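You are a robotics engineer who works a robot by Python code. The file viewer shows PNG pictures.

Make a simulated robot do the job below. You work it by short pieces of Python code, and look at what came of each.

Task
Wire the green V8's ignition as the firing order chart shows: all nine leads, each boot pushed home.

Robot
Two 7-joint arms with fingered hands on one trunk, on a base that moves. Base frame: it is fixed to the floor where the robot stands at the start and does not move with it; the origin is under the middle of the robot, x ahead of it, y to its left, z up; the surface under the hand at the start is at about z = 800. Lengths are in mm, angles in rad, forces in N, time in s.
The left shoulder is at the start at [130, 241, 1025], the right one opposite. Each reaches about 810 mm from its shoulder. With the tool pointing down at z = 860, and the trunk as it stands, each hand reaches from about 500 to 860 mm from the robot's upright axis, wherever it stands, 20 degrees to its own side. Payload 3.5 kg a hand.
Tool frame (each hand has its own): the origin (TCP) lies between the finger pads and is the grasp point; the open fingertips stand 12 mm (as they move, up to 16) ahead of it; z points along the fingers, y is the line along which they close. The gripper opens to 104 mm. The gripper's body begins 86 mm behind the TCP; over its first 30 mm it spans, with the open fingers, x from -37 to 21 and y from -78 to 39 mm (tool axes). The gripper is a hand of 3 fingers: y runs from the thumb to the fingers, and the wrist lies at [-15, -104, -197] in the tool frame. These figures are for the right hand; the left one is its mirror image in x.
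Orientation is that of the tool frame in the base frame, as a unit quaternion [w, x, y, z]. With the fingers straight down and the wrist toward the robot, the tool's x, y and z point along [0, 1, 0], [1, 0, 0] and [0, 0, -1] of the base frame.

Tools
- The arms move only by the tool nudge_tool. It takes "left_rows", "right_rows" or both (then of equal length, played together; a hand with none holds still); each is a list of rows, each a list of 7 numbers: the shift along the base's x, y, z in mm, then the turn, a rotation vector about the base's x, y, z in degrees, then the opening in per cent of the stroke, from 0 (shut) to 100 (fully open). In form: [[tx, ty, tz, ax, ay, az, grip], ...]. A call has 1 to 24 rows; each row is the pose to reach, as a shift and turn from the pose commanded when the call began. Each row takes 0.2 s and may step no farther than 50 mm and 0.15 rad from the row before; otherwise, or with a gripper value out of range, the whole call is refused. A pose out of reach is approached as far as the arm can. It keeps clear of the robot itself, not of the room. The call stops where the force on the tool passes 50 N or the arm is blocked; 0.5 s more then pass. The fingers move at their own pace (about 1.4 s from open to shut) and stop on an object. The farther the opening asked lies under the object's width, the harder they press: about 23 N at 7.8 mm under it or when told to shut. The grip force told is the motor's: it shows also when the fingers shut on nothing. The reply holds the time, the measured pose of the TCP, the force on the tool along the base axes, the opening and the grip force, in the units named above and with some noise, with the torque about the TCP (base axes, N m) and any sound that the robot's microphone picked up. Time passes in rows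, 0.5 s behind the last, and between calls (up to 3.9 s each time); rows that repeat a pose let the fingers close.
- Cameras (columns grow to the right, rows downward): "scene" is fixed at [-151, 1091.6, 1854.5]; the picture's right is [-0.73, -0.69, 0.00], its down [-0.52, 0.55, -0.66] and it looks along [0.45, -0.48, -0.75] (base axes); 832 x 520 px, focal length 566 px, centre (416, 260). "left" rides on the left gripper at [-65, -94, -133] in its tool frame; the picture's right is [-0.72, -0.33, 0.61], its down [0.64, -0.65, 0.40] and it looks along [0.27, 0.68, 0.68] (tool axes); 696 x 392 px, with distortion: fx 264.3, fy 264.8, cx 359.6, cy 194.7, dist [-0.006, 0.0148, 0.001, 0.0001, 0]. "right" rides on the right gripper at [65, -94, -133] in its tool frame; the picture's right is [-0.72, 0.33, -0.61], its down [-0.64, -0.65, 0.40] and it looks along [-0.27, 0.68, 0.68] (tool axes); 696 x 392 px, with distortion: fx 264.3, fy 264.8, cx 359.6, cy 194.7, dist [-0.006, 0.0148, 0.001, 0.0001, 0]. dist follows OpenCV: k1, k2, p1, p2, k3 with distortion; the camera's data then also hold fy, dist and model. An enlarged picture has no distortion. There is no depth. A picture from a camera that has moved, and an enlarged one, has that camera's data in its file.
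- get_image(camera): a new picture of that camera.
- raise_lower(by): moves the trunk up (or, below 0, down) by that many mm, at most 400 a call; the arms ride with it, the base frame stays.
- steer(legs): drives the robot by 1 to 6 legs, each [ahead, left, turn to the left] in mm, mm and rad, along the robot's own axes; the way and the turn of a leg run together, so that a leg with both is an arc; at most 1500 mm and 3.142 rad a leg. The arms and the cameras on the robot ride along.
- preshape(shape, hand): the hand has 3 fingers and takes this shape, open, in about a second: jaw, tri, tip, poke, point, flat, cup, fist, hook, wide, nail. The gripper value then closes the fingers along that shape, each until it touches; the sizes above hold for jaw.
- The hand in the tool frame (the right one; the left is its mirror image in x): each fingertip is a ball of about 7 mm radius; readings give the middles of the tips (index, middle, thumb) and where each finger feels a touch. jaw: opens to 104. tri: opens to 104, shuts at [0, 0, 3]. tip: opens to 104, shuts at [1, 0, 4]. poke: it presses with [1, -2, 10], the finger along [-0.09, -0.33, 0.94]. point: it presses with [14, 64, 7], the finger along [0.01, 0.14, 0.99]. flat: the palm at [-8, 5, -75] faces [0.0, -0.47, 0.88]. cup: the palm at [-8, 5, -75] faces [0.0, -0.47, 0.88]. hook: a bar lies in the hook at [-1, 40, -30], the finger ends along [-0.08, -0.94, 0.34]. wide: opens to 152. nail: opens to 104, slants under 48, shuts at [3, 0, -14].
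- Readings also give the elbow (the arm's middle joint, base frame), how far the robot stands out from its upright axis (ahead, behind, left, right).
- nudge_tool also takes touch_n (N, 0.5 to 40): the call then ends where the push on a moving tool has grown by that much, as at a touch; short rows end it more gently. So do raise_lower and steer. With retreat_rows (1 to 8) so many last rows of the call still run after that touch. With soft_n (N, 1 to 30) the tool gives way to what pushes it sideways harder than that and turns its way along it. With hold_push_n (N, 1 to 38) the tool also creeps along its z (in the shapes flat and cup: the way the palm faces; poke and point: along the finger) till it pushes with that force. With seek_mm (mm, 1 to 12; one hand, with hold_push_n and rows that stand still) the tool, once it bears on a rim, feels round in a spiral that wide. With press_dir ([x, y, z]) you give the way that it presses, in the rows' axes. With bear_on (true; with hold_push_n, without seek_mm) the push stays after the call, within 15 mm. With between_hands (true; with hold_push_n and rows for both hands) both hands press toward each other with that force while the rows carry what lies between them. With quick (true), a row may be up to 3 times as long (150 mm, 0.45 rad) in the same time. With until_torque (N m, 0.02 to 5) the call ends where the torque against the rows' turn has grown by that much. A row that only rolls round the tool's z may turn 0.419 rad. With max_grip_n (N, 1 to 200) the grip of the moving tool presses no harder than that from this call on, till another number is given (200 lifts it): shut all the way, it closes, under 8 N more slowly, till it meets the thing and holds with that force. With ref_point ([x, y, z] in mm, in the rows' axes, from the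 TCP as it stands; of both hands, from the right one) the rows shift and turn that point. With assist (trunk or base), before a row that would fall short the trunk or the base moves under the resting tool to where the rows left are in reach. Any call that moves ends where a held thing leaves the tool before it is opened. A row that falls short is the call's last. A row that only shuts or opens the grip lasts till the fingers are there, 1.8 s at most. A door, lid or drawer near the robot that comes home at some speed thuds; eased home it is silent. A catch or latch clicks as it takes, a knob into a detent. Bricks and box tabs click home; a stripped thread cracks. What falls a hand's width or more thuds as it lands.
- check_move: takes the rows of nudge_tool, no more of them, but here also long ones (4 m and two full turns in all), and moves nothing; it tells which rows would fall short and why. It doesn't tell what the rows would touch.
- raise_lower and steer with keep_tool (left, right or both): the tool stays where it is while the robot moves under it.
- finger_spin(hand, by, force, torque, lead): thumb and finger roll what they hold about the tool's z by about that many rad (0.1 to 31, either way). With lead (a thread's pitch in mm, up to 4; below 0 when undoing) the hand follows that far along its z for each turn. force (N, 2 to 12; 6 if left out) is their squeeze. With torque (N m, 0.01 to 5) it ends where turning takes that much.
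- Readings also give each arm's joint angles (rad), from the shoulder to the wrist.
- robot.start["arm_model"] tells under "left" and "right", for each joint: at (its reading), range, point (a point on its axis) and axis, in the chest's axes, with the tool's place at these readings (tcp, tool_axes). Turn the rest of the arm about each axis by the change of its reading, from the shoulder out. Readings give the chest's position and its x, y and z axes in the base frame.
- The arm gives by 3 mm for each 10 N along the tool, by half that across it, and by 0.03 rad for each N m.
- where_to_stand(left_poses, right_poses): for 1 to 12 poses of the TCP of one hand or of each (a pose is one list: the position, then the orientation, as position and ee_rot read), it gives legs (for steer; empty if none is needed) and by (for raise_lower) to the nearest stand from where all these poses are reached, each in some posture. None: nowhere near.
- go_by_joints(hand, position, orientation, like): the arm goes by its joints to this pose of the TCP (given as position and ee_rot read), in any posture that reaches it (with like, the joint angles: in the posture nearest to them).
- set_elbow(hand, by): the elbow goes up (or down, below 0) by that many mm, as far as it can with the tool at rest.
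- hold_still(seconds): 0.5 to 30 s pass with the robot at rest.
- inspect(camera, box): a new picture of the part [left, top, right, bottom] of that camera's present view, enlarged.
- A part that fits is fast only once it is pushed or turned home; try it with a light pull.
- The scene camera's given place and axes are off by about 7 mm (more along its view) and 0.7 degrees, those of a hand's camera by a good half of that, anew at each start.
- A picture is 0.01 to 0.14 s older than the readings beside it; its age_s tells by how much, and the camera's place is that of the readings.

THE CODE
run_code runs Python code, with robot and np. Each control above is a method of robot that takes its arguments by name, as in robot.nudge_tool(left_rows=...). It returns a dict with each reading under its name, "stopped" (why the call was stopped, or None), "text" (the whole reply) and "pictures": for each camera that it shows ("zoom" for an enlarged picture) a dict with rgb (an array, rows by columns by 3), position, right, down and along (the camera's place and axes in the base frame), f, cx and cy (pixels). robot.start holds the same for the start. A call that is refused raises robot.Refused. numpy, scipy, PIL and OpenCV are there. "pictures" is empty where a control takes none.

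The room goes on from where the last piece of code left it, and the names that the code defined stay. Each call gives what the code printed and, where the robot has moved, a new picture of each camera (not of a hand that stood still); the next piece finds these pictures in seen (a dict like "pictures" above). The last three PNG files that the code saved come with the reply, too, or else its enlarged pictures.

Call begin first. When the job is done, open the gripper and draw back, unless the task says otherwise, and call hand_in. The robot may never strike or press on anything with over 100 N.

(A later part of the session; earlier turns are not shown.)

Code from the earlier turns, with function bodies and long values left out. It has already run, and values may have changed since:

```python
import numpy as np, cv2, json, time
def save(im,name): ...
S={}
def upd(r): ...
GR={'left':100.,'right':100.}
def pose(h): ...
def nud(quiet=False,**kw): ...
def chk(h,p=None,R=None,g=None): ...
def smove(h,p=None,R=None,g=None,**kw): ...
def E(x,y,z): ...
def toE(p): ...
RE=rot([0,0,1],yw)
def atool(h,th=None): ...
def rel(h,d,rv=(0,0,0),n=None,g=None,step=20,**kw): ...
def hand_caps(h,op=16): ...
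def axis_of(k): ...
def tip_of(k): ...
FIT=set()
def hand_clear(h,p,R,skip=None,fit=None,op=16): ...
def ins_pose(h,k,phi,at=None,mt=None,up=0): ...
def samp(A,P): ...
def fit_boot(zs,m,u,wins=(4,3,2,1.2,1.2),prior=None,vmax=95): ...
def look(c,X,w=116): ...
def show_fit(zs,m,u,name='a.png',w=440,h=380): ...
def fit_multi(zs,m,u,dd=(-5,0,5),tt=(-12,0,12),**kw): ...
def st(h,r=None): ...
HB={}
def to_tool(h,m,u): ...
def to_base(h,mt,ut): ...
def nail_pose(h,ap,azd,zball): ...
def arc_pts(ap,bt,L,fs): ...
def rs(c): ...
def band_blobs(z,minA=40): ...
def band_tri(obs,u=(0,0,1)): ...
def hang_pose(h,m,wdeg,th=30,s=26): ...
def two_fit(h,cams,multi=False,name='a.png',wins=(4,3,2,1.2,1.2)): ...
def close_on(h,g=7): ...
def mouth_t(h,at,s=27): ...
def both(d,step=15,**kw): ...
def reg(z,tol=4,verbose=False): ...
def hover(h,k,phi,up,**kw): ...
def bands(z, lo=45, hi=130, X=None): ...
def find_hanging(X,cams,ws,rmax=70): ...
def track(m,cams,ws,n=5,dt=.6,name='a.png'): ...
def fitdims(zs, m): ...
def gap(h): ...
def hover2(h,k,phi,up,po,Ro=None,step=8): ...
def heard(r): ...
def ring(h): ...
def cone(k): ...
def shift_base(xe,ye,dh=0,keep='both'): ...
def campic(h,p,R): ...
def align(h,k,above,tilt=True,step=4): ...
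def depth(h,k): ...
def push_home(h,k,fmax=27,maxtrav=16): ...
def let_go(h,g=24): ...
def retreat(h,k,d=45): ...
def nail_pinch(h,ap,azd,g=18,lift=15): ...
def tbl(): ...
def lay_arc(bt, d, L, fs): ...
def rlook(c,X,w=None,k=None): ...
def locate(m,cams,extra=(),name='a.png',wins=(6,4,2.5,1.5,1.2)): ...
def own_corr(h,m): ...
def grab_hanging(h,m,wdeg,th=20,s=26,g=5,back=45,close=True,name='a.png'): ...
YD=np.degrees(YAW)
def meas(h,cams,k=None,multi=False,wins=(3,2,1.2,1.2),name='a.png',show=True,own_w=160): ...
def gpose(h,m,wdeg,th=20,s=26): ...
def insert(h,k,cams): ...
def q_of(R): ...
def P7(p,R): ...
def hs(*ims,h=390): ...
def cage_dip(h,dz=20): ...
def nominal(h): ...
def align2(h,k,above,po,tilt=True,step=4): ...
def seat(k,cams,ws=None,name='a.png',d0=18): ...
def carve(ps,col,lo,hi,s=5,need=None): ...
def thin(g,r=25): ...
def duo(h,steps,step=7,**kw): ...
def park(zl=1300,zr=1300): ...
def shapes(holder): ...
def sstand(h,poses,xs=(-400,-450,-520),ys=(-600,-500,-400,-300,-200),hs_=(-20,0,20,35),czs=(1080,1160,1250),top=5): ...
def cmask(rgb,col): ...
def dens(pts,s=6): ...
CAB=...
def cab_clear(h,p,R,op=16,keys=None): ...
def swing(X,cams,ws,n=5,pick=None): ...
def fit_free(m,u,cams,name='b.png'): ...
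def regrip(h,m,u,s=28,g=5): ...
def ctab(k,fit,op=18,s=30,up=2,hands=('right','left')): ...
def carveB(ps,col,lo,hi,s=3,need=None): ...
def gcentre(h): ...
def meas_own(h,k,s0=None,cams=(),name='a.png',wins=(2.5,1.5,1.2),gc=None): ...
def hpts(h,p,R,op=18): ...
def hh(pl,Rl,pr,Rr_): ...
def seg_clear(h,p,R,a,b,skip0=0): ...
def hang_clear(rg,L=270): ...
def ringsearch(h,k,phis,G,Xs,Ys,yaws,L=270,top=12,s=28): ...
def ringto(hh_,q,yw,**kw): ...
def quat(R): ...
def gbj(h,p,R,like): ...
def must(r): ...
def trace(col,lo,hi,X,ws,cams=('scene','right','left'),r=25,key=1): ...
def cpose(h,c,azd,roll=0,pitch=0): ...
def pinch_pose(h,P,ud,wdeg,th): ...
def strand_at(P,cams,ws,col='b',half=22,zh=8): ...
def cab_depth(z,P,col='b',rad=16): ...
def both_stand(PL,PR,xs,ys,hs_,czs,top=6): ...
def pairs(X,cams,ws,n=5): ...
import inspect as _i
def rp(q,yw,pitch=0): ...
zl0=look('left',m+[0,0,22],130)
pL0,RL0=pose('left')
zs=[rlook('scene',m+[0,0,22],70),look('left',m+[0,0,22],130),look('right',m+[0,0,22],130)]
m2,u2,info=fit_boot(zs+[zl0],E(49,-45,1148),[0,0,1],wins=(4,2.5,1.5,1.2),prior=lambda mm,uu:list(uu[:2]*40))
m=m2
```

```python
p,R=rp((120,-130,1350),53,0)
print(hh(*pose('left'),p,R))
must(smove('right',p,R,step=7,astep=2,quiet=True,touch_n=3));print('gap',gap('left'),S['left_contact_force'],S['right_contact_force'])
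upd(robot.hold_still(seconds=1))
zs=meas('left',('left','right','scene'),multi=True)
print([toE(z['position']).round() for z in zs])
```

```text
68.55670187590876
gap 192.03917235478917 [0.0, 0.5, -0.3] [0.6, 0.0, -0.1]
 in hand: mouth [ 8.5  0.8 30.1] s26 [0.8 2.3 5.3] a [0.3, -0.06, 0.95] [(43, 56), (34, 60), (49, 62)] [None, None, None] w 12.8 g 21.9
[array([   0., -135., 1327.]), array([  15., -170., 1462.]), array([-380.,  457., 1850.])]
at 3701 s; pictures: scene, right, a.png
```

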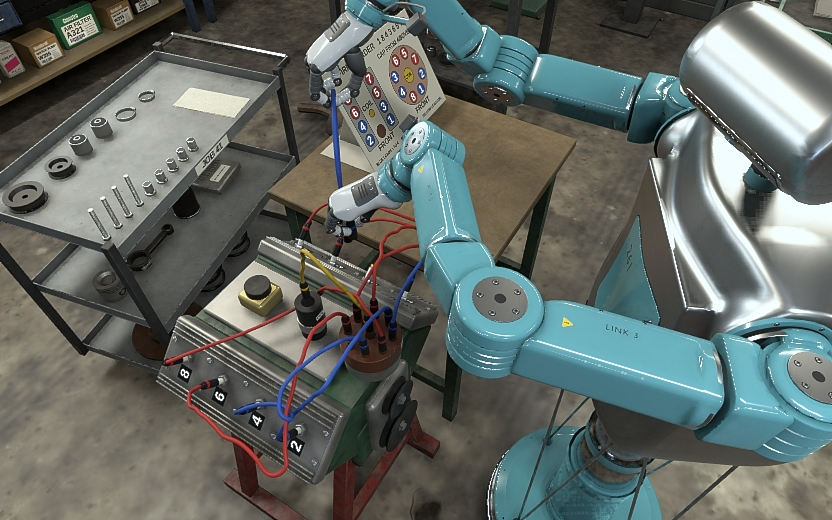

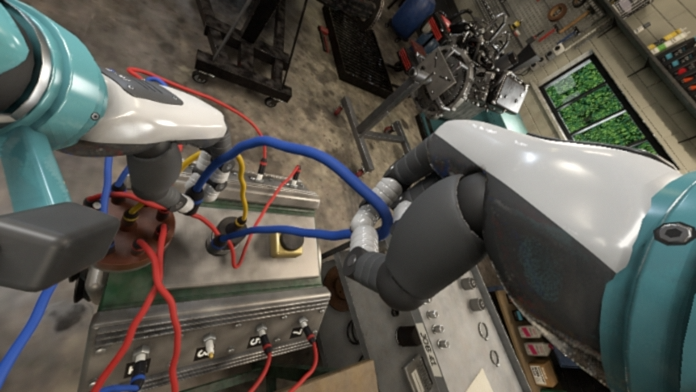

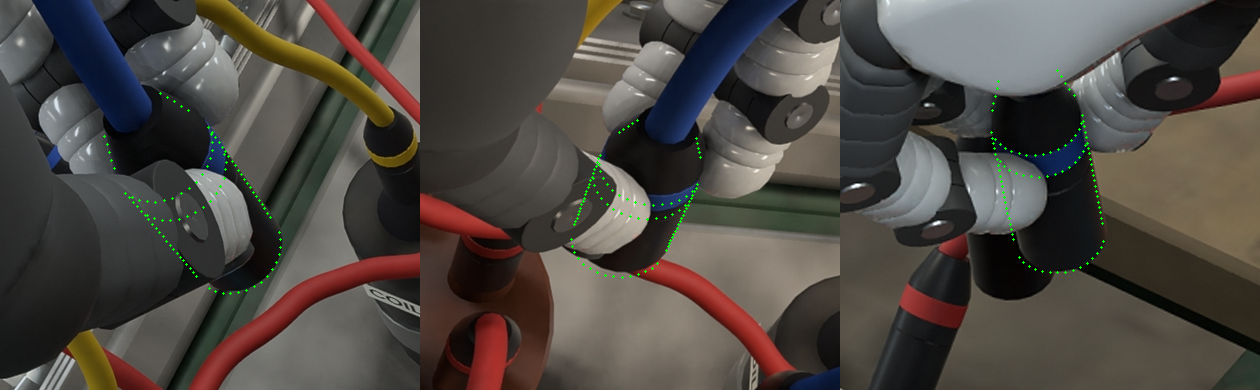

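```python
mt,ut=HB['left']
p0,R0=ins_pose('left','c3',-38,-ut,mt,0)
print('seat pose',toE(p0).round(),hand_clear('left',p0,R0,'c3',fit=FIT,op=16),[ (k,cab_clear('left',p0,R0,16,[k])[0]) for k in CAB])
yl=np.array([toE(x) for x in CAB['y']]);yl=yl[:22]
def ypen(q,z0=1025):
    a=np.array([16,40,z0]);b=np.array(q,float);best_=1e9
    for t in np.linspace(0,1,60):
        x=a+(b-a)*t;d=np.linalg.norm(yl-x,axis=1);i=d.argmin()
        if d[i]<abs(best_): best_=d[i]*(1 if (x-yl[i])@np.array([-.9,0,.4])>0 else -1)
    return best_
out=[]
for x in range(20,121,20):
    for y in range(-130,-19,20):
        d2=185**2-(x-16)**2-(y-40)**2
        if d2<50**2: continue
        q=(x,y,1000+np.sqrt(d2))
        for yw in (30,53,80,100):
            p,R=rp(q,yw);c0=hh(p0,R0,p,R);c2=seg_clear('left',p0,R0,E(*q),E(*q)-[0,0,265]);hc=hang_clear(E(*q),265)
            c1=seg_clear('left',p0,R0,cone('c3')+[0,0,15],E(*q),40)
            if c0>28: out.append((round(ypen(q)),np.round(q).astype(int).tolist(),yw,round(c0),round(c1),round(c2),round(hc[0]),hc[1]))
out.sort(key=lambda t:-t[0])
for o in out[:45]: print(o)
```

```text
seat pose [ 14.  39. 985.] (1.7, 'c4') [('6', -7), ('5', 49), ('y', 15), ('4', 3), ('8', 1), ('1', 37), ('2', -12), ('7', 57)]
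(13, [20, -30, 1171], 80, 33, 27, 40, -36, 'cap')
(13, [20, -30, 1171], 100, 34, 27, 40, -36, 'cap')
(10, [20, -50, 1162], 80, 33, 27, 39, -18, 'cap')
(8, [20, -70, 1149], 53, 33, 27, 43, 1, 'cap')
(8, [20, -70, 1149], 80, 31, 27, 43, 1, 'cap')
(7, [40, -30, 1170], 30, 37, 28, 57, -22, 'cap')
(7, [40, -30, 1170], 53, 44, 28, 57, -22, 'cap')
(7, [40, -30, 1170], 80, 53, 28, 57, -22, 'cap')
(7, [40, -30, 1170], 100, 52, 28, 57, -22, 'cap')
(5, [20, -90, 1132], 30, 33, 28, 52, 9, '5')
(5, [20, -90, 1132], 53, 46, 28, 52, 9, '5')
(5, [20, -90, 1132], 80, 32, 28, 52, 9, '5')
(5, [40, -50, 1160], 30, 36, 31, 59, -8, 'cap')
(5, [40, -50, 1160], 53, 44, 31, 59, -8, 'cap')
(5, [40, -50, 1160], 80, 52, 31, 59, -8, 'cap')
(5, [40, -50, 1160], 100, 46, 31, 59, -8, 'cap')
(2, [20, -110, 1108], 30, 47, 29, 67, 8, '5')
(2, [20, -110, 1108], 53, 51, 29, 67, 8, '5')
(2, [20, -110, 1108], 80, 36, 29, 67, 8, '5')
(2, [40, -70, 1147], 30, 40, 32, 62, -4, '5')
(2, [40, -70, 1147], 53, 50, 32, 62, -4, '5')
(2, [40, -70, 1147], 80, 50, 32, 62, -4, '5')
(2, [40, -70, 1147], 100, 41, 32, 62, -4, '5')
(-2, [40, -90, 1129], 30, 46, 32, 69, -6, '7')
(-2, [40, -90, 1129], 53, 59, 32, 69, -6, '7')
(-2, [40, -90, 1129], 80, 51, 32, 69, -6, '7')
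(-2, [40, -90, 1129], 100, 40, 32, 69, -6, '7')
(-2, [60, -30, 1165], 30, 55, 27, 69, -5, 'cap')
(-2, [60, -30, 1165], 53, 61, 27, 69, -5, 'cap')
(-2, [60, -30, 1165], 80, 72, 27, 69, -5, 'cap')
(-2, [60, -30, 1165], 100, 70, 27, 69, -5, 'cap')
(-3, [20, -130, 1073], 30, 39, 29, 94, 2, '5')
(-3, [20, -130, 1073], 53, 58, 29, 94, 2, '5')
(-3, [20, -130, 1073], 80, 46, 29, 94, 2, '5')
(-3, [20, -130, 1073], 100, 41, 29, 94, 2, '5')
(-3, [60, -50, 1156], 30, 54, 31, 79, 6, 'cap')
(-3, [60, -50, 1156], 53, 62, 31, 79, 6, 'cap')
(-3, [60, -50, 1156], 80, 72, 31, 79, 6, 'cap')
(-3, [60, -50, 1156], 100, 64, 31, 79, 6, 'cap')
(-4, [40, -110, 1106], 30, 43, 33, 83, 0, '7')
(-4, [40, -110, 1106], 53, 69, 33, 83, 0, '7')
(-4, [40, -110, 1106], 80, 54, 33, 83, 0, '7')
(-4, [40, -110, 1106], 100, 45, 33, 83, 0, '7')
(-4, [60, -70, 1142], 30, 55, 35, 82, 15, '5')
(-4, [60, -70, 1142], 53, 67, 35, 82, 15, '5')
at 3701 s; pictures: none, as the robot has not moved
```

```python
for phi in range(-26,-56,-3):
    p0,R0=ins_pose('left','c3',phi,-ut,mt,0)
    print(phi,hand_clear('left',p0,R0,'c3',fit=FIT,op=16),[(k,cab_clear('left',p0,R0,16,[k])[0]) for k in '2468y'])
print(S['left_fingertips'])
P,Rr=hand_caps('left',16)
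p0,R0=ins_pose('left','c3',-38,-ut,mt,0)
Q=np.array([toE(x) for x in np.array(P)@R0.T+p0]);print([(q.round().astype(int).tolist(),r) for q,r in zip(Q,Rr) if q[2]<1075])
for k in '6248':
    q=np.array([toE(x) for x in CAB[k]]);print(k,q[:20:2].round().astype(int).tolist())
```

```text
-26 (3.2, 'cC') [('2', -10), ('4', 2), ('6', -3), ('8', -7), ('y', 9)]
-29 (4.7, 'cC') [('2', -11), ('4', 4), ('6', -4), ('8', -5), ('y', 10)]
-32 (4.4, 'c4') [('2', -12), ('4', 6), ('6', -5), ('8', -3), ('y', 12)]
-35 (3.0, 'c4') [('2', -12), ('4', 5), ('6', -6), ('8', -1), ('y', 13)]
-38 (1.7, 'c4') [('2', -12), ('4', 3), ('6', -7), ('8', 1), ('y', 15)]
-41 (0.5, 'c4') [('2', -12), ('4', 2), ('6', -8), ('8', 3), ('y', 16)]
-44 (-0.7, 'c4') [('2', -11), ('4', 0), ('6', -9), ('8', 5), ('y', 18)]
-47 (-1.9, 'c4') [('2', -12), ('4', -2), ('6', -9), ('8', 7), ('y', 20)]
-50 (-2.9, 'c4') [('2', -11), ('4', -3), ('6', -10), ('8', 9), ('y', 21)]
-53 (-3.9, 'c4') [('2', -10), ('4', -5), ('6', -10), ('8', 11), ('y', 23)]
[[-9.8, 12.1, 2.5], [10.2, 11.6, 2.6], [-1.2, -10.6, 1.1]]
[([3, 28, 982], np.float64(8.0)), ([1, 28, 986], np.float64(8.0)), ([-2, 27, 990], np.float64(8.0)), ([-5, 26, 994], np.float64(8.0)), ([-7, 26, 998], np.float64(8.0)), ([-10, 25, 1002], np.float64(8.0)), ([-10, 25, 1002], np.float64(10.0)), ([-13, 25, 1008], np.float64(10.0)), ([-16, 25, 1014], np.float64(10.0)), ([-18, 26, 1021], np.float64(10.0)), ([-21, 26, 1027], np.float64(10.0)), ([-24, 26, 1033], np.float64(10.0)), ([-24, 26, 1033], np.float64(14.0)), ([-25, 28, 1041], np.float64(14.0)), ([-26, 31, 1049], np.float64(14.0)), ([-27, 33, 1058], np.float64(14.0)), ([-29, 36, 1066], np.float64(14.0)), ([-30, 38, 1074], np.float64(14.0)), ([30, 43, 984], np.float64(7.5)), ([31, 45, 988], np.float64(7.5)), ([32, 47, 993],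 np.float64(7.5)), ([34, 49, 997], np.float64(7.5)), ([35, 51, 1001], np.float64(7.5)), ([35, 51, 1001], np.float64(8.5)), ([35, 53, 1006], np.float64(8.5)), ([35, 55, 1011], np.float64(8.5)), ([36, 57, 1016], np.float64(8.5)), ([36, 58, 1021], np.float64(8.5)), ([36, 60, 1026], np.float64(8.5)), ([36, 60, 1026], np.float64(9.0)), ([35, 61, 1031], np.float64(9.0)), ([33, 61, 1036], np.float64(9.0)), ([32, 62, 1042], np.float64(9.0)), ([30, 62, 1047], np.float64(9.0)), ([29, 63, 1053], np.float64(9.0)), ([27, 64, 1058], np.float64(9.0)), ([26, 64, 1064], np.float64(9.0)), ([24, 65, 1069], np.float64(9.0)), ([19, 56, 979], np.float64(7.5)), ([21, 59, 982], np.float64(7.5)), ([23, 63, 984], np.float64(7.5)), ([24, 66, 987], np.float64(7.5)), ([26, 70, 990], np.float64(7.5)), ([26, 70, 990], np.float64(8.5)), ([26, 73, 995], np.float64(8.5)), ([26, 77, 999], np.float64(8.5)), ([26, 80, 1004], np.float64(8.5)), ([27, 84, 1009], np.float64(8.5)), ([27, 87, 1014], np.float64(8.5)), ([27, 87, 1014], np.float64(9.0)), ([25, 87, 1019], np.float64(9.0)), ([23, 88, 1025], np.float64(9.0)), ([21, 88, 1031], np.float64(9.0)), ([19, 88, 1036], np.float64(9.0)), ([17, 89, 1042], np.float64(9.0)), ([15, 89, 1048], np.float64(9.0)), ([13, 89, 1053], np.float64(9.0)), ([11, 90, 1059], np.float64(9.0))]
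6 [[40, 16, 1000], [39, 24, 1011], [38, 31, 1022], [37, 40, 1031], [36, 50, 1038], [35, 60, 1045], [33, 73, 1047], [32, 87, 1048], [30, 100, 1050], [28, 112, 1047]]
2 [[-16, -40, 1000], [-17, -32, 1012], [-19, -25, 1024], [-22, -16, 1033], [-25, -7, 1042], [-28, 4, 1048], [-30, 16, 1052], [-31, 28, 1056], [-33, 40, 1060], [-34, 53, 1063]]
4 [[-16, 40, 1000], [-15, 48, 1013], [-12, 58, 1022], [-9, 71, 1028], [-7, 84, 1032], [-3, 96, 1035], [1, 107, 1035], [5, 119, 1035], [10, 131, 1035], [14, 142, 1035]]
8 [[-40, 16, 1000], [-33, 14, 1012], [-25, 11, 1023], [-15, 8, 1032], [-4, 4, 1036], [7, 0, 1040], [20, -2, 1042], [33, -4, 1043], [46, -5, 1042], [58, -5, 1037]]
at 3701 s; pictures: none, as the robot has not moved
```

```python
pI,RI=ins_pose('left','c3',-31,-ut,mt,0)
steps=[((10,-25,1140),(95,-110,1340)),((-8,15,1125),(80,-80,1320)),((0,42,1095),(70,-60,1285)),((6,41,1060),(68,-60,1250))]
for mE,rE in steps:
    p=E(*mE)-RI@mt;pr,Rr_=rp(rE,53)
    print(mE,[(k,cab_clear('left',p,RI,16,[k])[0]) for k in '12468y'],round(hh(p,RI,pr,Rr_)),'gap',round(np.linalg.norm(np.array(mE)+[0,0,45]-rE)),hang_clear(E(*rE),265),chk('left',p,RI)[0],chk('right',pr,Rr_)[0])
m,u=to_base('left',*HB['left'])
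must(smove('left',m-RI@mt,RI,step=5,astep=2,quiet=True))
must(duo('left',steps[:3]))
print(toE(to_base('left',*HB['left'])[0]).round(1))
```

```text
(10, -25, 1140) [('1', 111), ('2', 112), ('4', 149), ('6', 130), ('8', 113), ('y', 50)] 82 gap 196 (41.789916759269325, '7') True True
(-8, 15, 1125) [('1', 112), ('2', 83), ('4', 118), ('6', 106), ('8', 105), ('y', 46)] 80 gap 198 (28.840053217188796, '7') True True
(0, 42, 1095) [('1', 103), ('2', 55), ('4', 80), ('6', 71), ('8', 79), ('y', 34)] 73 gap 191 (18.708011791846044, '5') True True
(6, 41, 1060) [('1', 81), ('2', 29), ('4', 50), ('6', 38), ('8', 46), ('y', 25)] 68 gap 187 (16.50766182311918, '5') True False
gap 198 [0.6, 0.0, -0.5] [0.0, 0.2, -0.3] w 12.4 21.3
gap 199 [-0.4, 0.6, -0.5] [0.2, -0.1, 0.5] w 12.4 21.6
gap 191 [0.0, 0.9, -0.1] [-0.2, -0.7, -0.4] w 12.1 21.5
[   0.2   43.3 1095.4]
at 3710 s; pictures: scene, right, left
```

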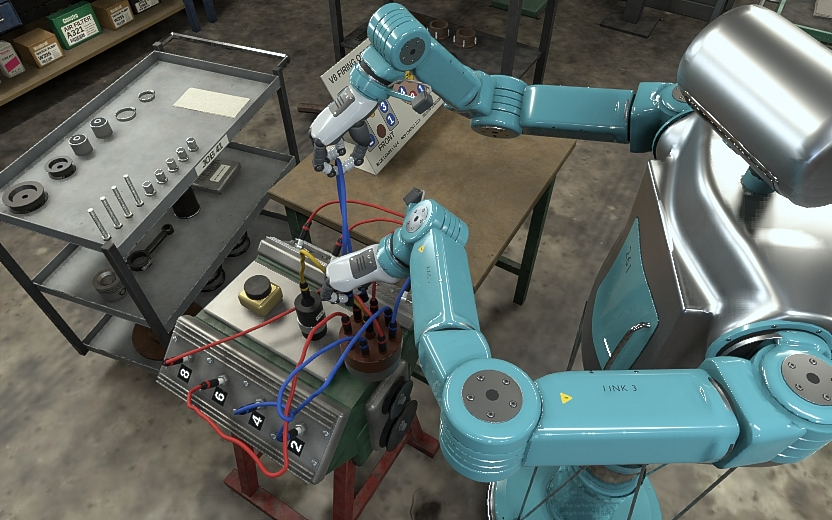

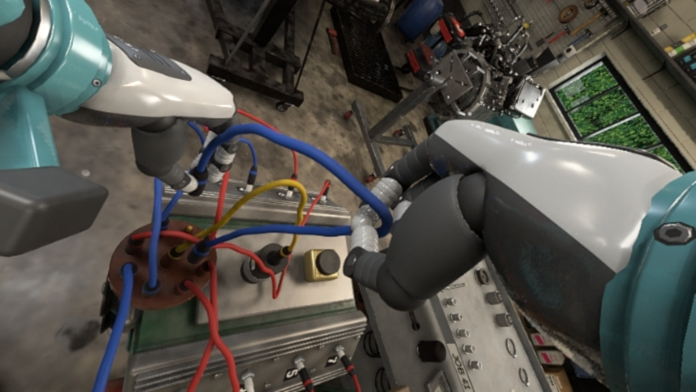

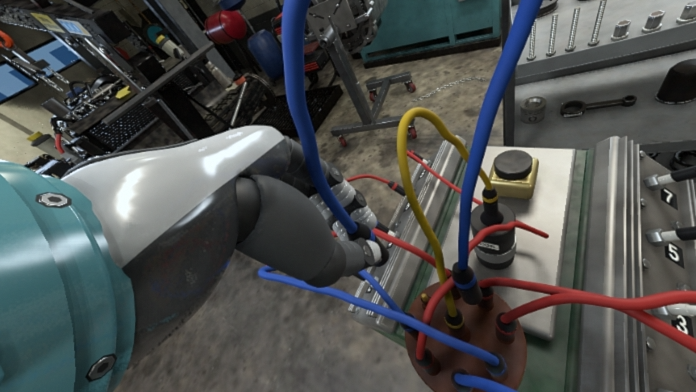

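```python
for rE in ((70,-62,1250),(72,-62,1200),(72,-62,1150)):
    pr,Rr_=rp(rE,53);print(rE,chk('right',pr,Rr_)[1][:200])
must(duo('left',[((6,41,1060),(72,-62,1250)),((7,41,1025),(72,-62,1212))],step=5,touch_n=3))
print(np.round(S['left_joint angles'],2),np.round(S['right_joint angles'],2))
zs=meas('left',('left','right','scene'),'c3',multi=False)
```

```text
(70, -62, 1250) every row is in reach
right fingertips at the last pose, as now bent (base frame): [[395.0, 680.0, 1242.0], [405.0, 669.0, 1288.0], [396.0, 670.0, 1244.0]]
(72, -62, 1200) every row is in reach
right fingertips at the last pose, as now bent (base frame): [[397.0, 680.0, 1192.0], [407.0, 669.0, 1238.0], [398.0, 671.0, 1194.0]]
(72, -62, 1150) every row is in reach
right fingertips at the last pose, as now bent (base frame): [[397.0, 680.0, 1142.0], [407.0, 669.0, 1188.0], [398.0, 671.0, 1144.0]]
gap 187 [0.7, -0.1, -0.3] [0.1, -0.1, -0.1] w 11.8 19.6
gap 187 [-0.5, 0.0, 0.0] [0.2, -0.2, -1.1] w 11.8 19.5
[ 1.5  0.2 -1.7  1.6  0.7 -1.3  2.1] [ 1.2  0.3 -0.6  1.6  0.8 -1.6  0.2]
 in hand: mouth [ 7.5  0.5 30.6] s26 [0.9 2.3 5.5] a [0.25, -0.07, 0.96] [(18, 42), (48, 61), (33, 49)] [None, None, None] w 11.8 g 19.5
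 to c3 : above tip 50.1 lateral(E) [-9.8  0.1  0. ] tilt 2.9
at 3718 s; pictures: scene, right, left, a.png
```

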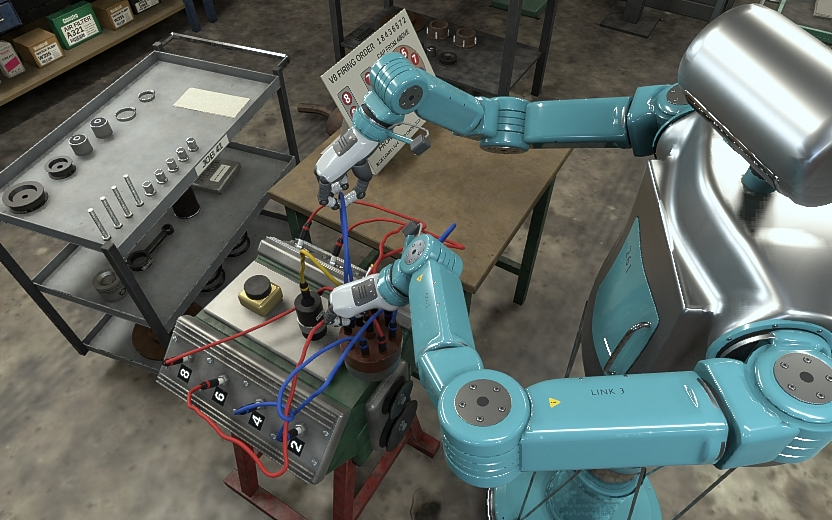

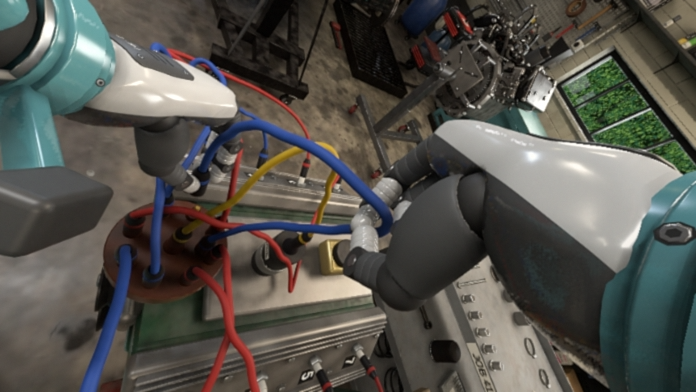

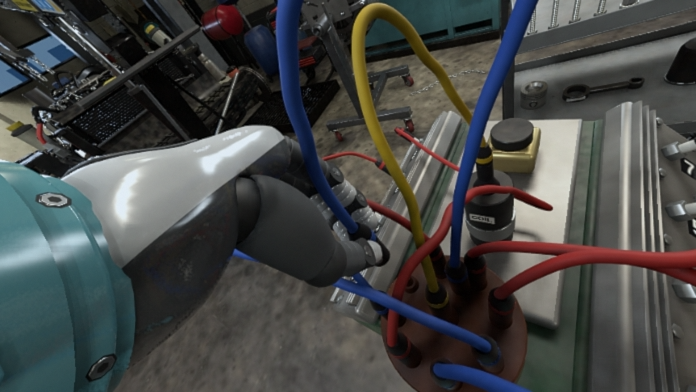

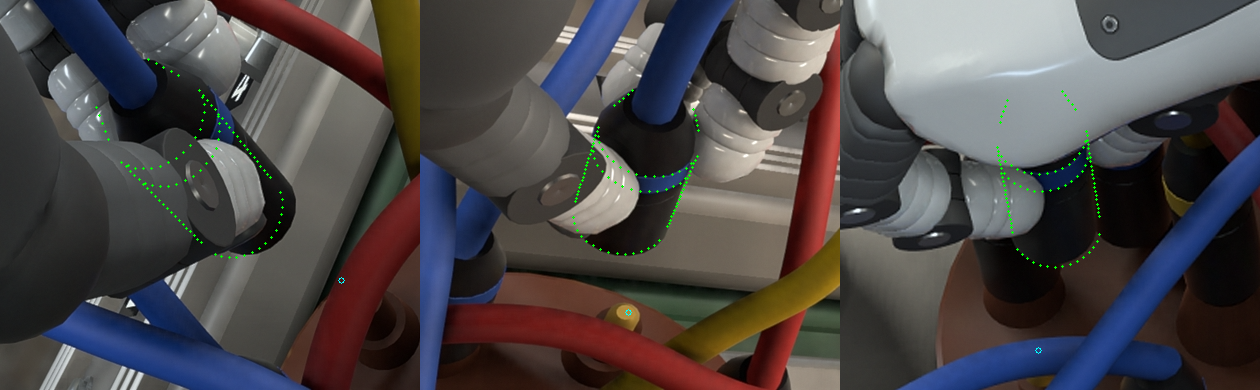

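```python
r=upd(robot.hold_still(seconds=.5));st('left',r);print(S['left_grip_width'],S['left_grip_force'],GR)
HBs=HB['left']
HB['left']=(mt,ut)
zs=meas('left',('left','right','scene'),'c3',multi=True,name='b.png')
m,u=to_base('left',*HB['left'])
for cams in (('left',),('left','scene'),('left','right')):
    z_=[z for z,c in zip(zs,('left','right','scene')) if c in cams]
    m2,u2,info=fit_multi(z_,m,u);a_,b_=to_tool('left',m2,u2);print(cams,a_.round(1),(-b_).round(2),info)
```

```text
tips [[-7.6, 10.7, 2.6], [8.9, 11.2, 3.6], [0.2, -10.6, 2.2]] touch [[-5.4, 8.7, 2.4], [6.0, 7.7, 4.4], [-0.3, -6.1, 1.7]]
11.7 18.8 {'left': 5.0, 'right': 0.0}
 in hand: mouth [ 7.7  0.6 30.8] s26 [1.  2.3 5.7] a [0.25, -0.07, 0.96] [(22, 44), (47, 60), (41, 51)] [None, None, None] w 11.7 g 18.8
 to c3 : above tip 50.1 lateral(E) [-9.8  0.2  0. ] tilt 2.8
('left',) [ 5.3 -1.4 29. ] [ 0.3 -0.1  1. ] [(49, 59)]
('left', 'scene') [ 6.6  1.2 33.1] [ 0.2 -0.1  1. ] [(52, 59), (46, 51)]
('left', 'right') [ 3.5 -3.  23.6] [ 0.2 -0.1  1. ] [(30, 44), (52, 64)]
at 3721 s; pictures: scene, b.png
```

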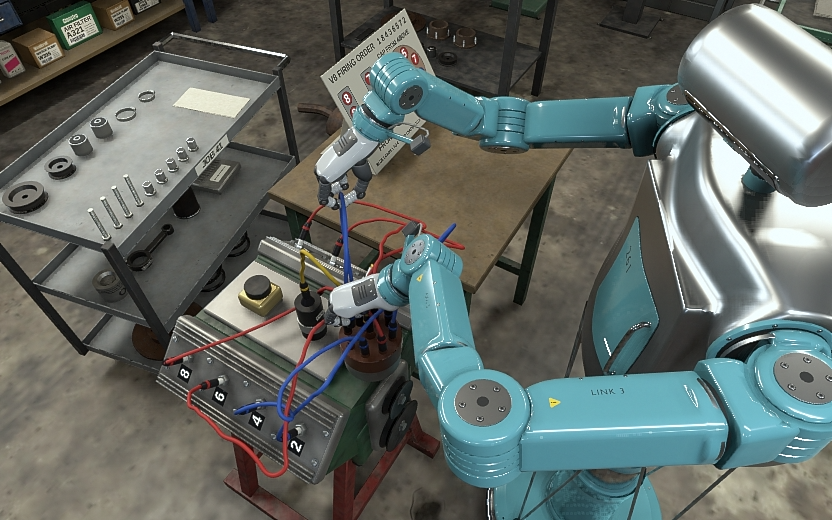

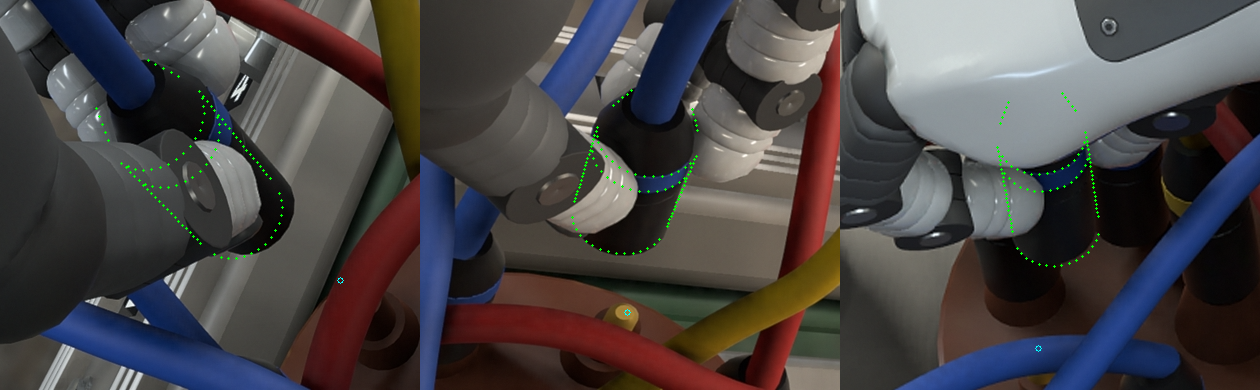

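```python
mt=np.array([7.2,.9,31.6]);ut=HB['left'][1];HB['left']=(mt,ut)
print(toE(tip_of('c3')).round(1))
must(duo('left',[((9,41,1004),(72,-62,1192)),((14,40.5,993),(72,-62,1181))],step=3,touch_n=4))
must(align2('left','c3',11,E(72,-62,1172)-pose('right')[1]@[0,0,-20],step=3))
print(S['left_contact_force'],S['right_contact_force'],gap('left'))
zs=meas('left',('left','right','scene'),'c3',multi=True)
save(hs(look('left',E(16,40,1010),260)['rgb'],look('right',E(16,40,1010),200)['rgb']),'b.png')
```

```text
[ 16.5  39.7 974.2]
gap 188 [-0.1, 0.1, 0.4] [0.4, 0.1, 1.1] w 11.7 19.4
gap 188 [-0.9, -0.9, -0.3] [0.4, -0.9, 1.9] w 11.7 19.0
[-1.0, 1.2, 0.3] [-0.3, -0.7, 1.3] 183.67295942362333
 in hand: mouth [ 8.8  1.6 30.6] s26 [1.4 2.9 5.7] a [0.28, -0.05, 0.96] [(13, 20), (46, 62), (39, 45)] [None, None, None] w 9.9 g 16.2
 to c3 : above tip 11.8 lateral(E) [-1.3 -0.1  0. ] tilt 1.6
at 3731 s; pictures: scene, right, left, a.png, b.png
```

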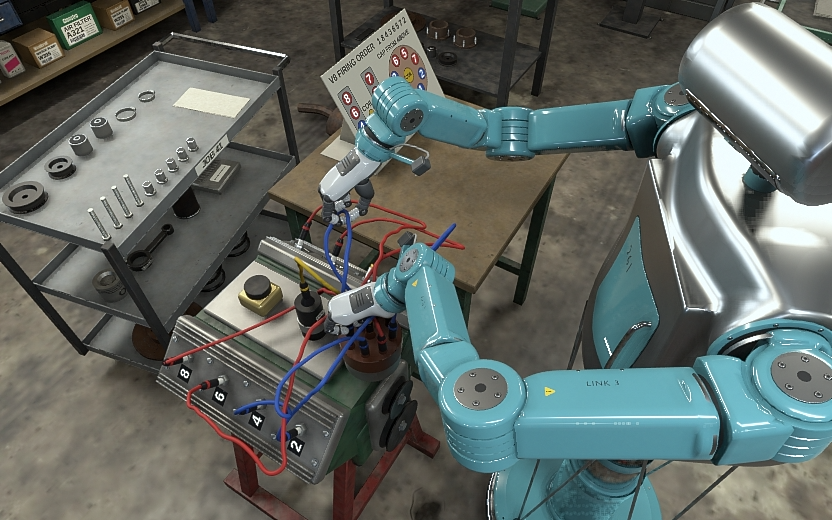

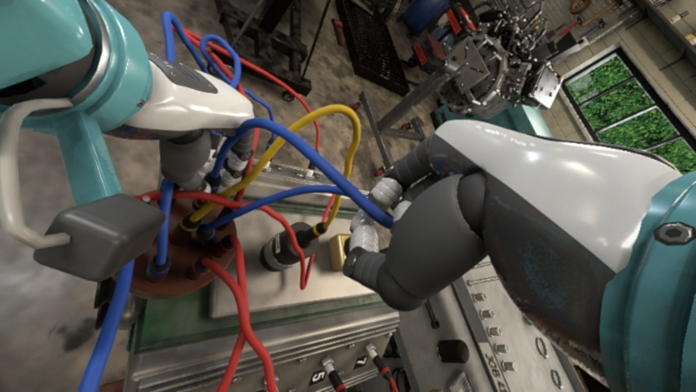

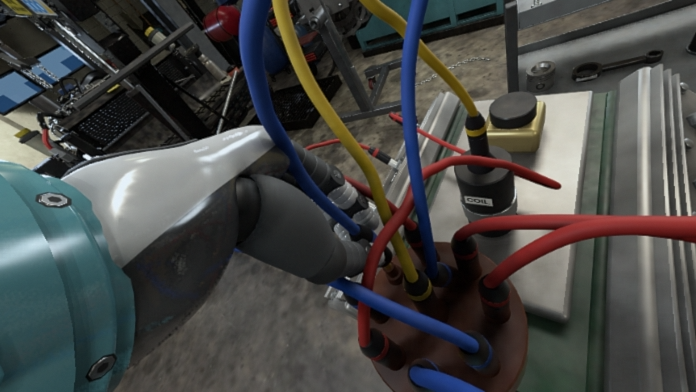

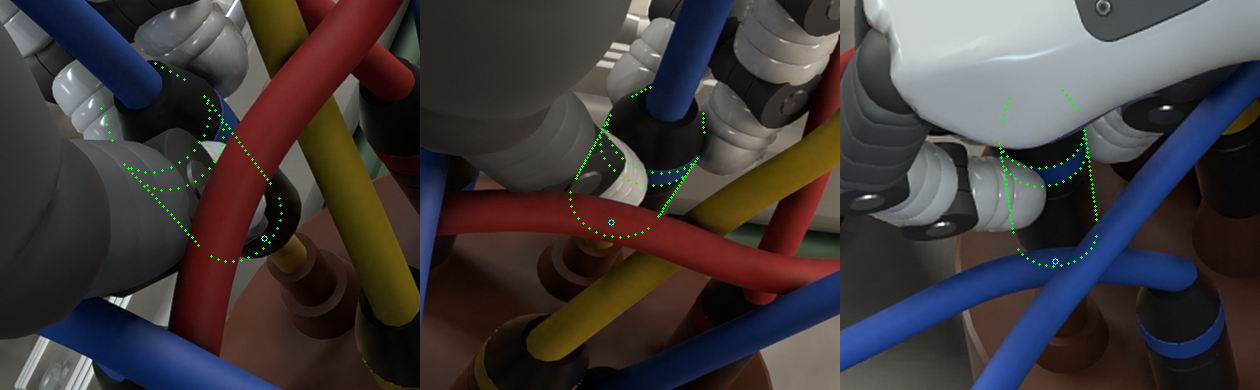

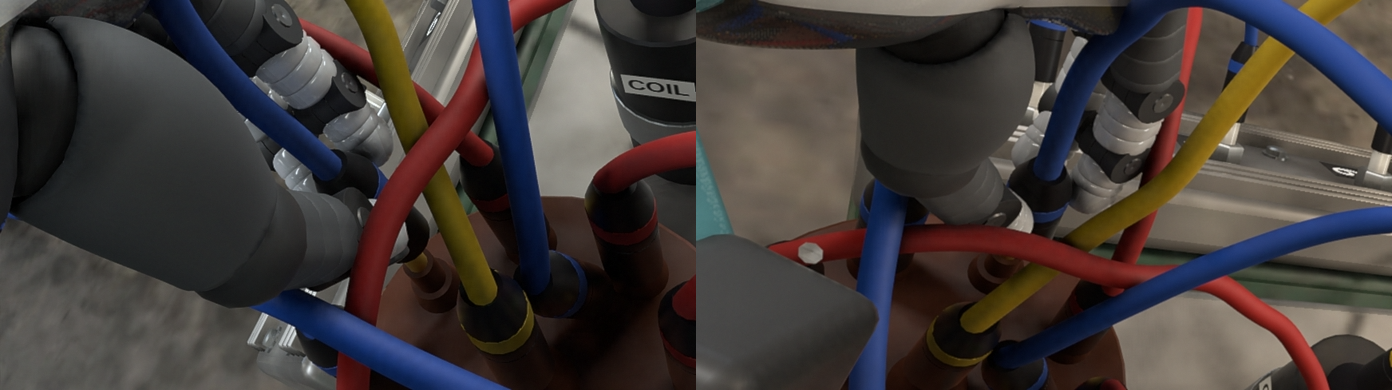

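```python
r=upd(robot.hold_still(seconds=.5));st('left',r);print(S['left_grip_width'],S['left_grip_force'],S['left_contact_force'],S['right_contact_force'])
save(hs(look('left',E(16,40,995),110)['rgb'],look('right',E(16,40,995),80)['rgb']),'a.png')
save(hs(look('left',E(20,-15,990),200)['rgb'],look('right',E(20,-15,990),140)['rgb']),'b.png')
```

```text
tips [[-8.9, 11.0, 3.5], [8.2, 11.2, 5.3], [-0.4, -13.1, 3.7]] touch [[-5.8, 8.3, 3.8], [6.5, 7.4, 4.8], [-1.4, -6.5, 3.4]]
5.5 1.0 [0.6, 1.1, 1.1] [1.2, -1.1, 1.8]
at 3735 s; pictures: scene, a.png, b.png
```

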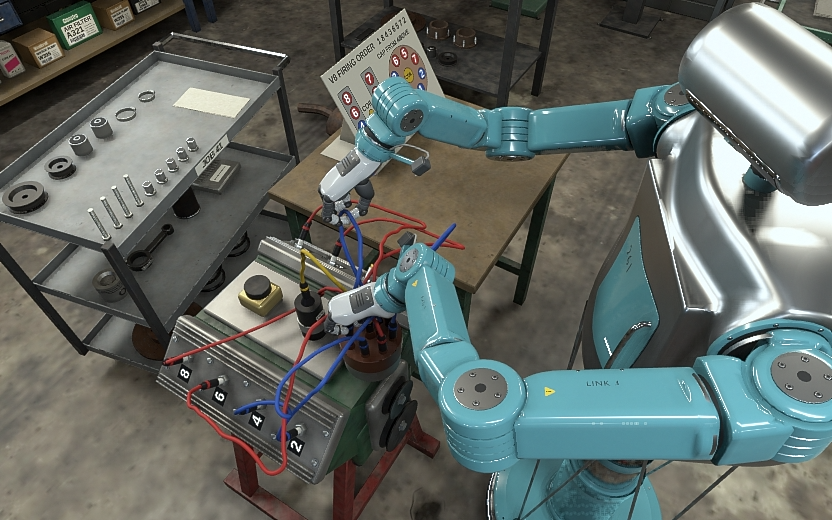

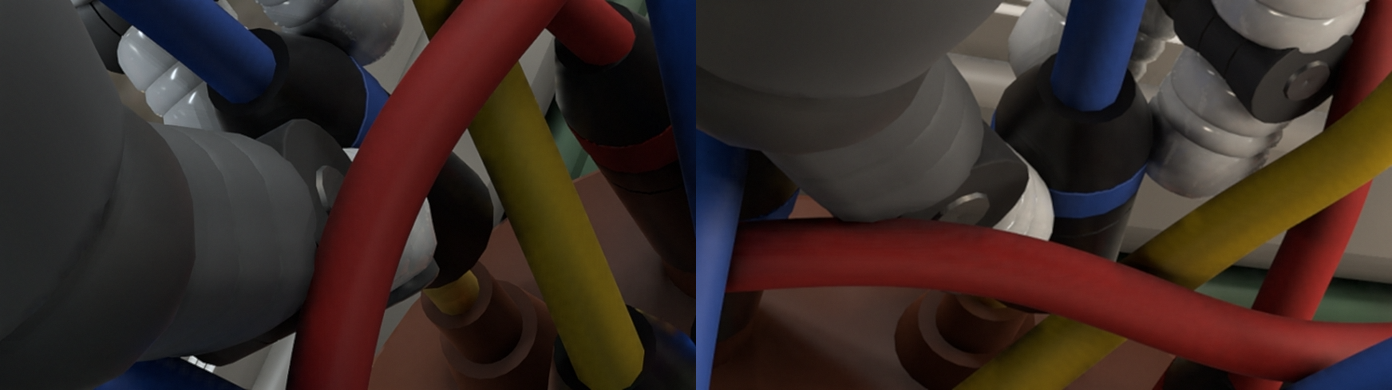

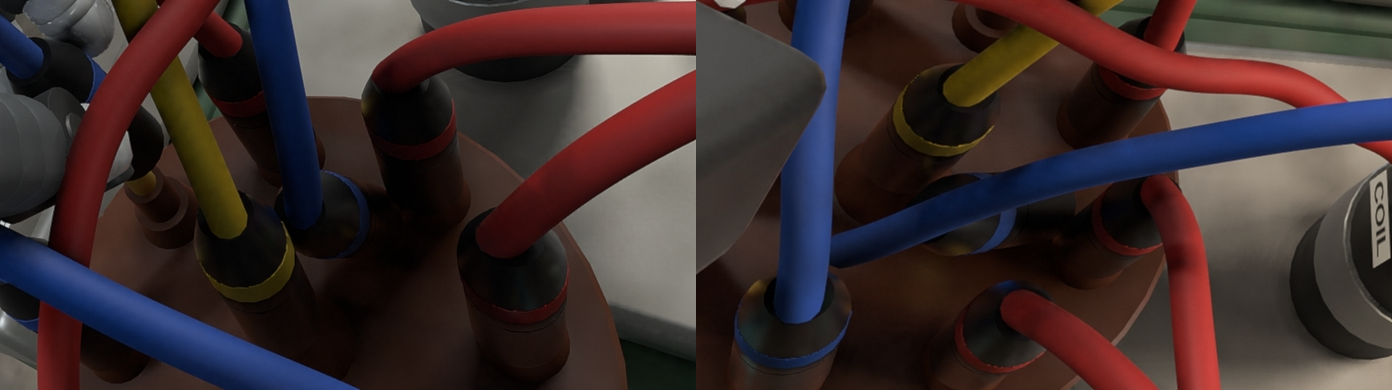

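```python
r=nud(left_rows=[[0,0,0,0,0,0,0]]*3,max_grip_n=20);st('left',r)
r=upd(robot.hold_still(seconds=.5));st('left',r);print(S['left_grip_width'],S['left_grip_force'],S['left_contact_force'],S['right_contact_force'])
zs=meas('left',('left','right','scene'),'c3',multi=True)
```

```text
stop=None | l p=[322.1, 758.4, 1017.5] F=[-0.3, 1.2, -0.1] w=5.4 g=20.0 || left joints allow a turn about the tool's z of: [2.443, -1.222]
 tips [[-9.3, 10.4, 4.6], [10.2, 9.9, 4.0], [-1.2, -10.6, 3.4]] touch [[-7.1, 6.5, 3.4], [6.6, 6.5, 5.6], [-1.1, -6.0, 2.2]]
 tips [[-9.3, 10.4, 4.6], [10.2, 9.9, 4.0], [-1.2, -10.6, 3.4]] touch [[-6.9, 7.0, 3.4], [6.8, 7.9, 5.4], [-0.4, -5.7, 2.5]]
5.4 19.9 [-0.5, 0.6, -0.4] [0.1, -0.3, 0.5]
 in hand: mouth [ 7.3  1.2 31.5] s26 [1.5 2.8 6.2] a [0.22, -0.06, 0.97] [(12, 23), (47, 61), (37, 49)] [None, None, None] w 5.4 g 19.9
 to c3 : above tip 11.1 lateral(E) [-0.3 -1.5  0. ] tilt 1.9
at 3739 s; pictures: scene, a.png
```

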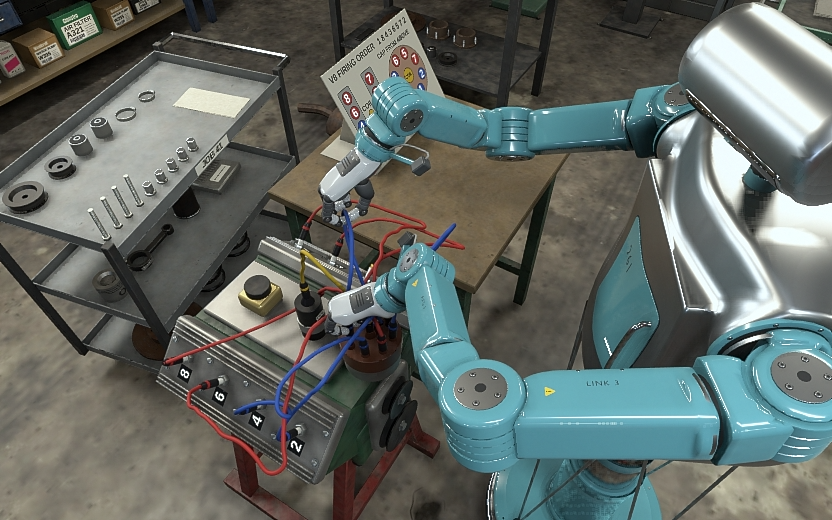

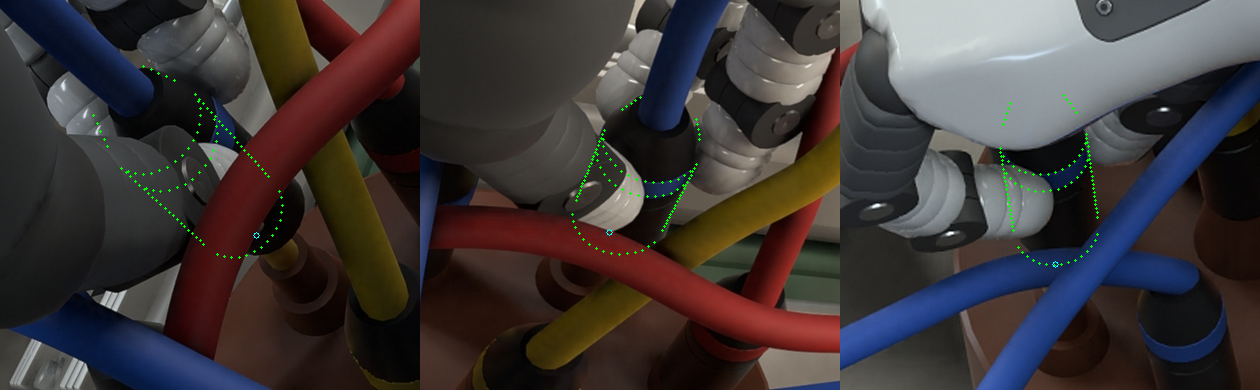

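```python
must(align('left','c3',5,step=2))
print(S['left_contact_force'],S['left_grip_width'],S['left_grip_force'])
a=axis_of('c3');d=depth('left','c3')
r=rel('left',a*(15-d),step=2,touch_n=3,quiet=True);d=depth('left','c3');print('first stop at depth %.1f'%d,r['stopped'],S['left_contact_force'],S['left_grip_width'],S['left_grip_force']);st('left',r)
ims=[cv2.resize(look(c,tip_of('c3'),w)['rgb'],(560,330)) for c,w in (('left',130),('right',90),('scene',60))];save(np.hstack(ims),'a.png')
```

```text
[-1.2, -0.4, 0.5] 5.4 19.7
stop=stopped in row 9 (left hand): the force on the tool changed by as much as was asked; the commanded pose now lies on the row's line, as far along as the tool got | l p=[322.9, 760.2, 1000.0] F=[-0.8, -0.7, -0.6] w=5.4 g=19.5 || left joints allow a turn about the tool's z of: [2.269, -1.047] / stopped in row 9 (left hand): the force on the tool changed by as much as was asked; the commanded pose now lies on the row's line, as far along as the tool got
first stop at depth 6.5 stopped in row 9 (left hand): the force on the tool changed by as much as was asked; the commanded pose now lies on the row's line, as far along as the tool got [-0.8, -0.7, -0.6] 5.4 19.5
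 tips [[-9.3, 10.4, 4.6], [10.2, 9.9, 4.0], [-1.2, -9.3, 4.2]] touch [[-7.4, 6.5, 3.6], [6.5, 6.9, 5.9], [-1.4, -6.2, 3.3]]
at 3746 s; pictures: scene, left, a.png
```

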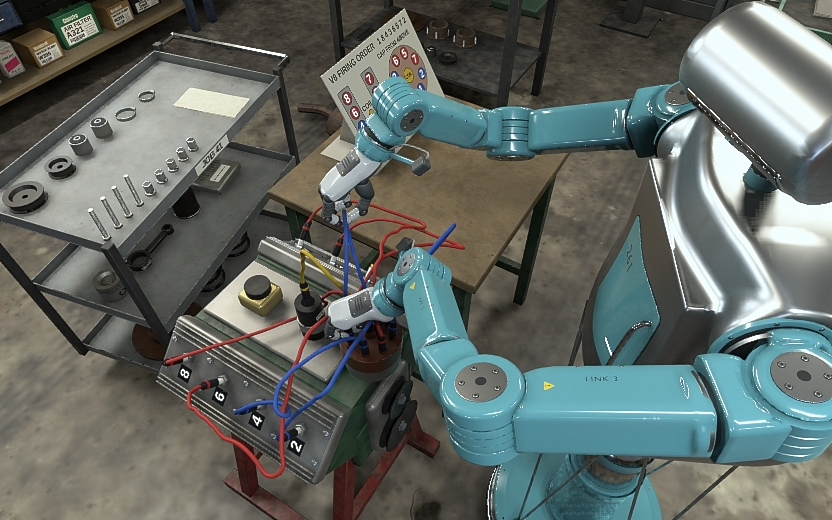

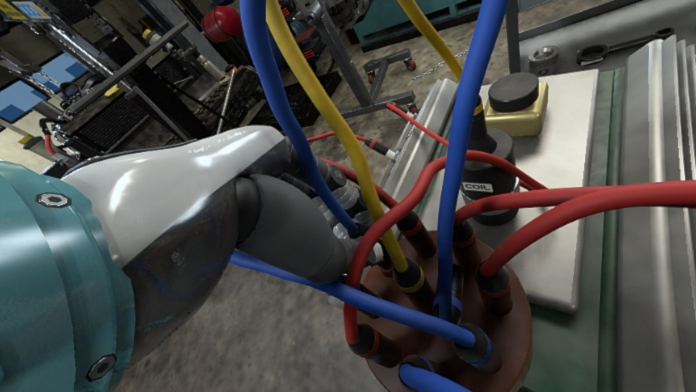

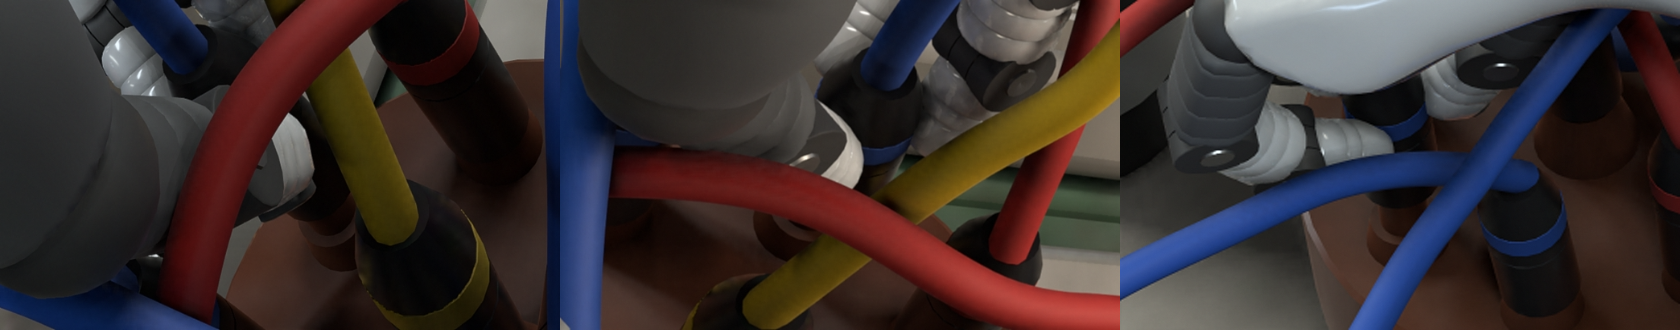

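```python
print(gap('left'),S['right_contact_force'])
must(rel('right',RE@np.array([-3,6,-6.]),step=4,quiet=True));print(gap('left'),S['right_contact_force'])
ok=push_home('left','c3')
ims=[cv2.resize(look(c,tip_of('c3'),w)['rgb'],(560,330)) for c,w in (('left',130),('right',90),('scene',60))];save(np.hstack(ims),'a.png')
```

```text
198.38282149969447 [-0.8, 0.2, 0.3]
190.08363008215653 [0.2, 0.3, 0.2]
  depth~6.6 F=6.4 side=3.7 w=3.9 g=22 
  depth~6.8 F=9.8 side=3.6 w=4.1 g=22 
  depth~9.0 F=14.4 side=1.4 w=4.9 g=22 
  depth~9.2 F=18.3 side=1.7 w=4.6 g=22 
  depth~7.8 F=20.7 side=1.6 w=5.0 g=22 
  depth~8.0 F=22.4 side=1.1 w=5.1 g=22 
  depth~8.7 F=25.5 side=2.4 w=5.2 g=22 
  depth~8.8 F=27.3 side=2.3 w=5.3 g=22 
  snapped False F after easing [-0.5, -0.2, 12.4]
at 3757 s; pictures: scene, right, a.png
```

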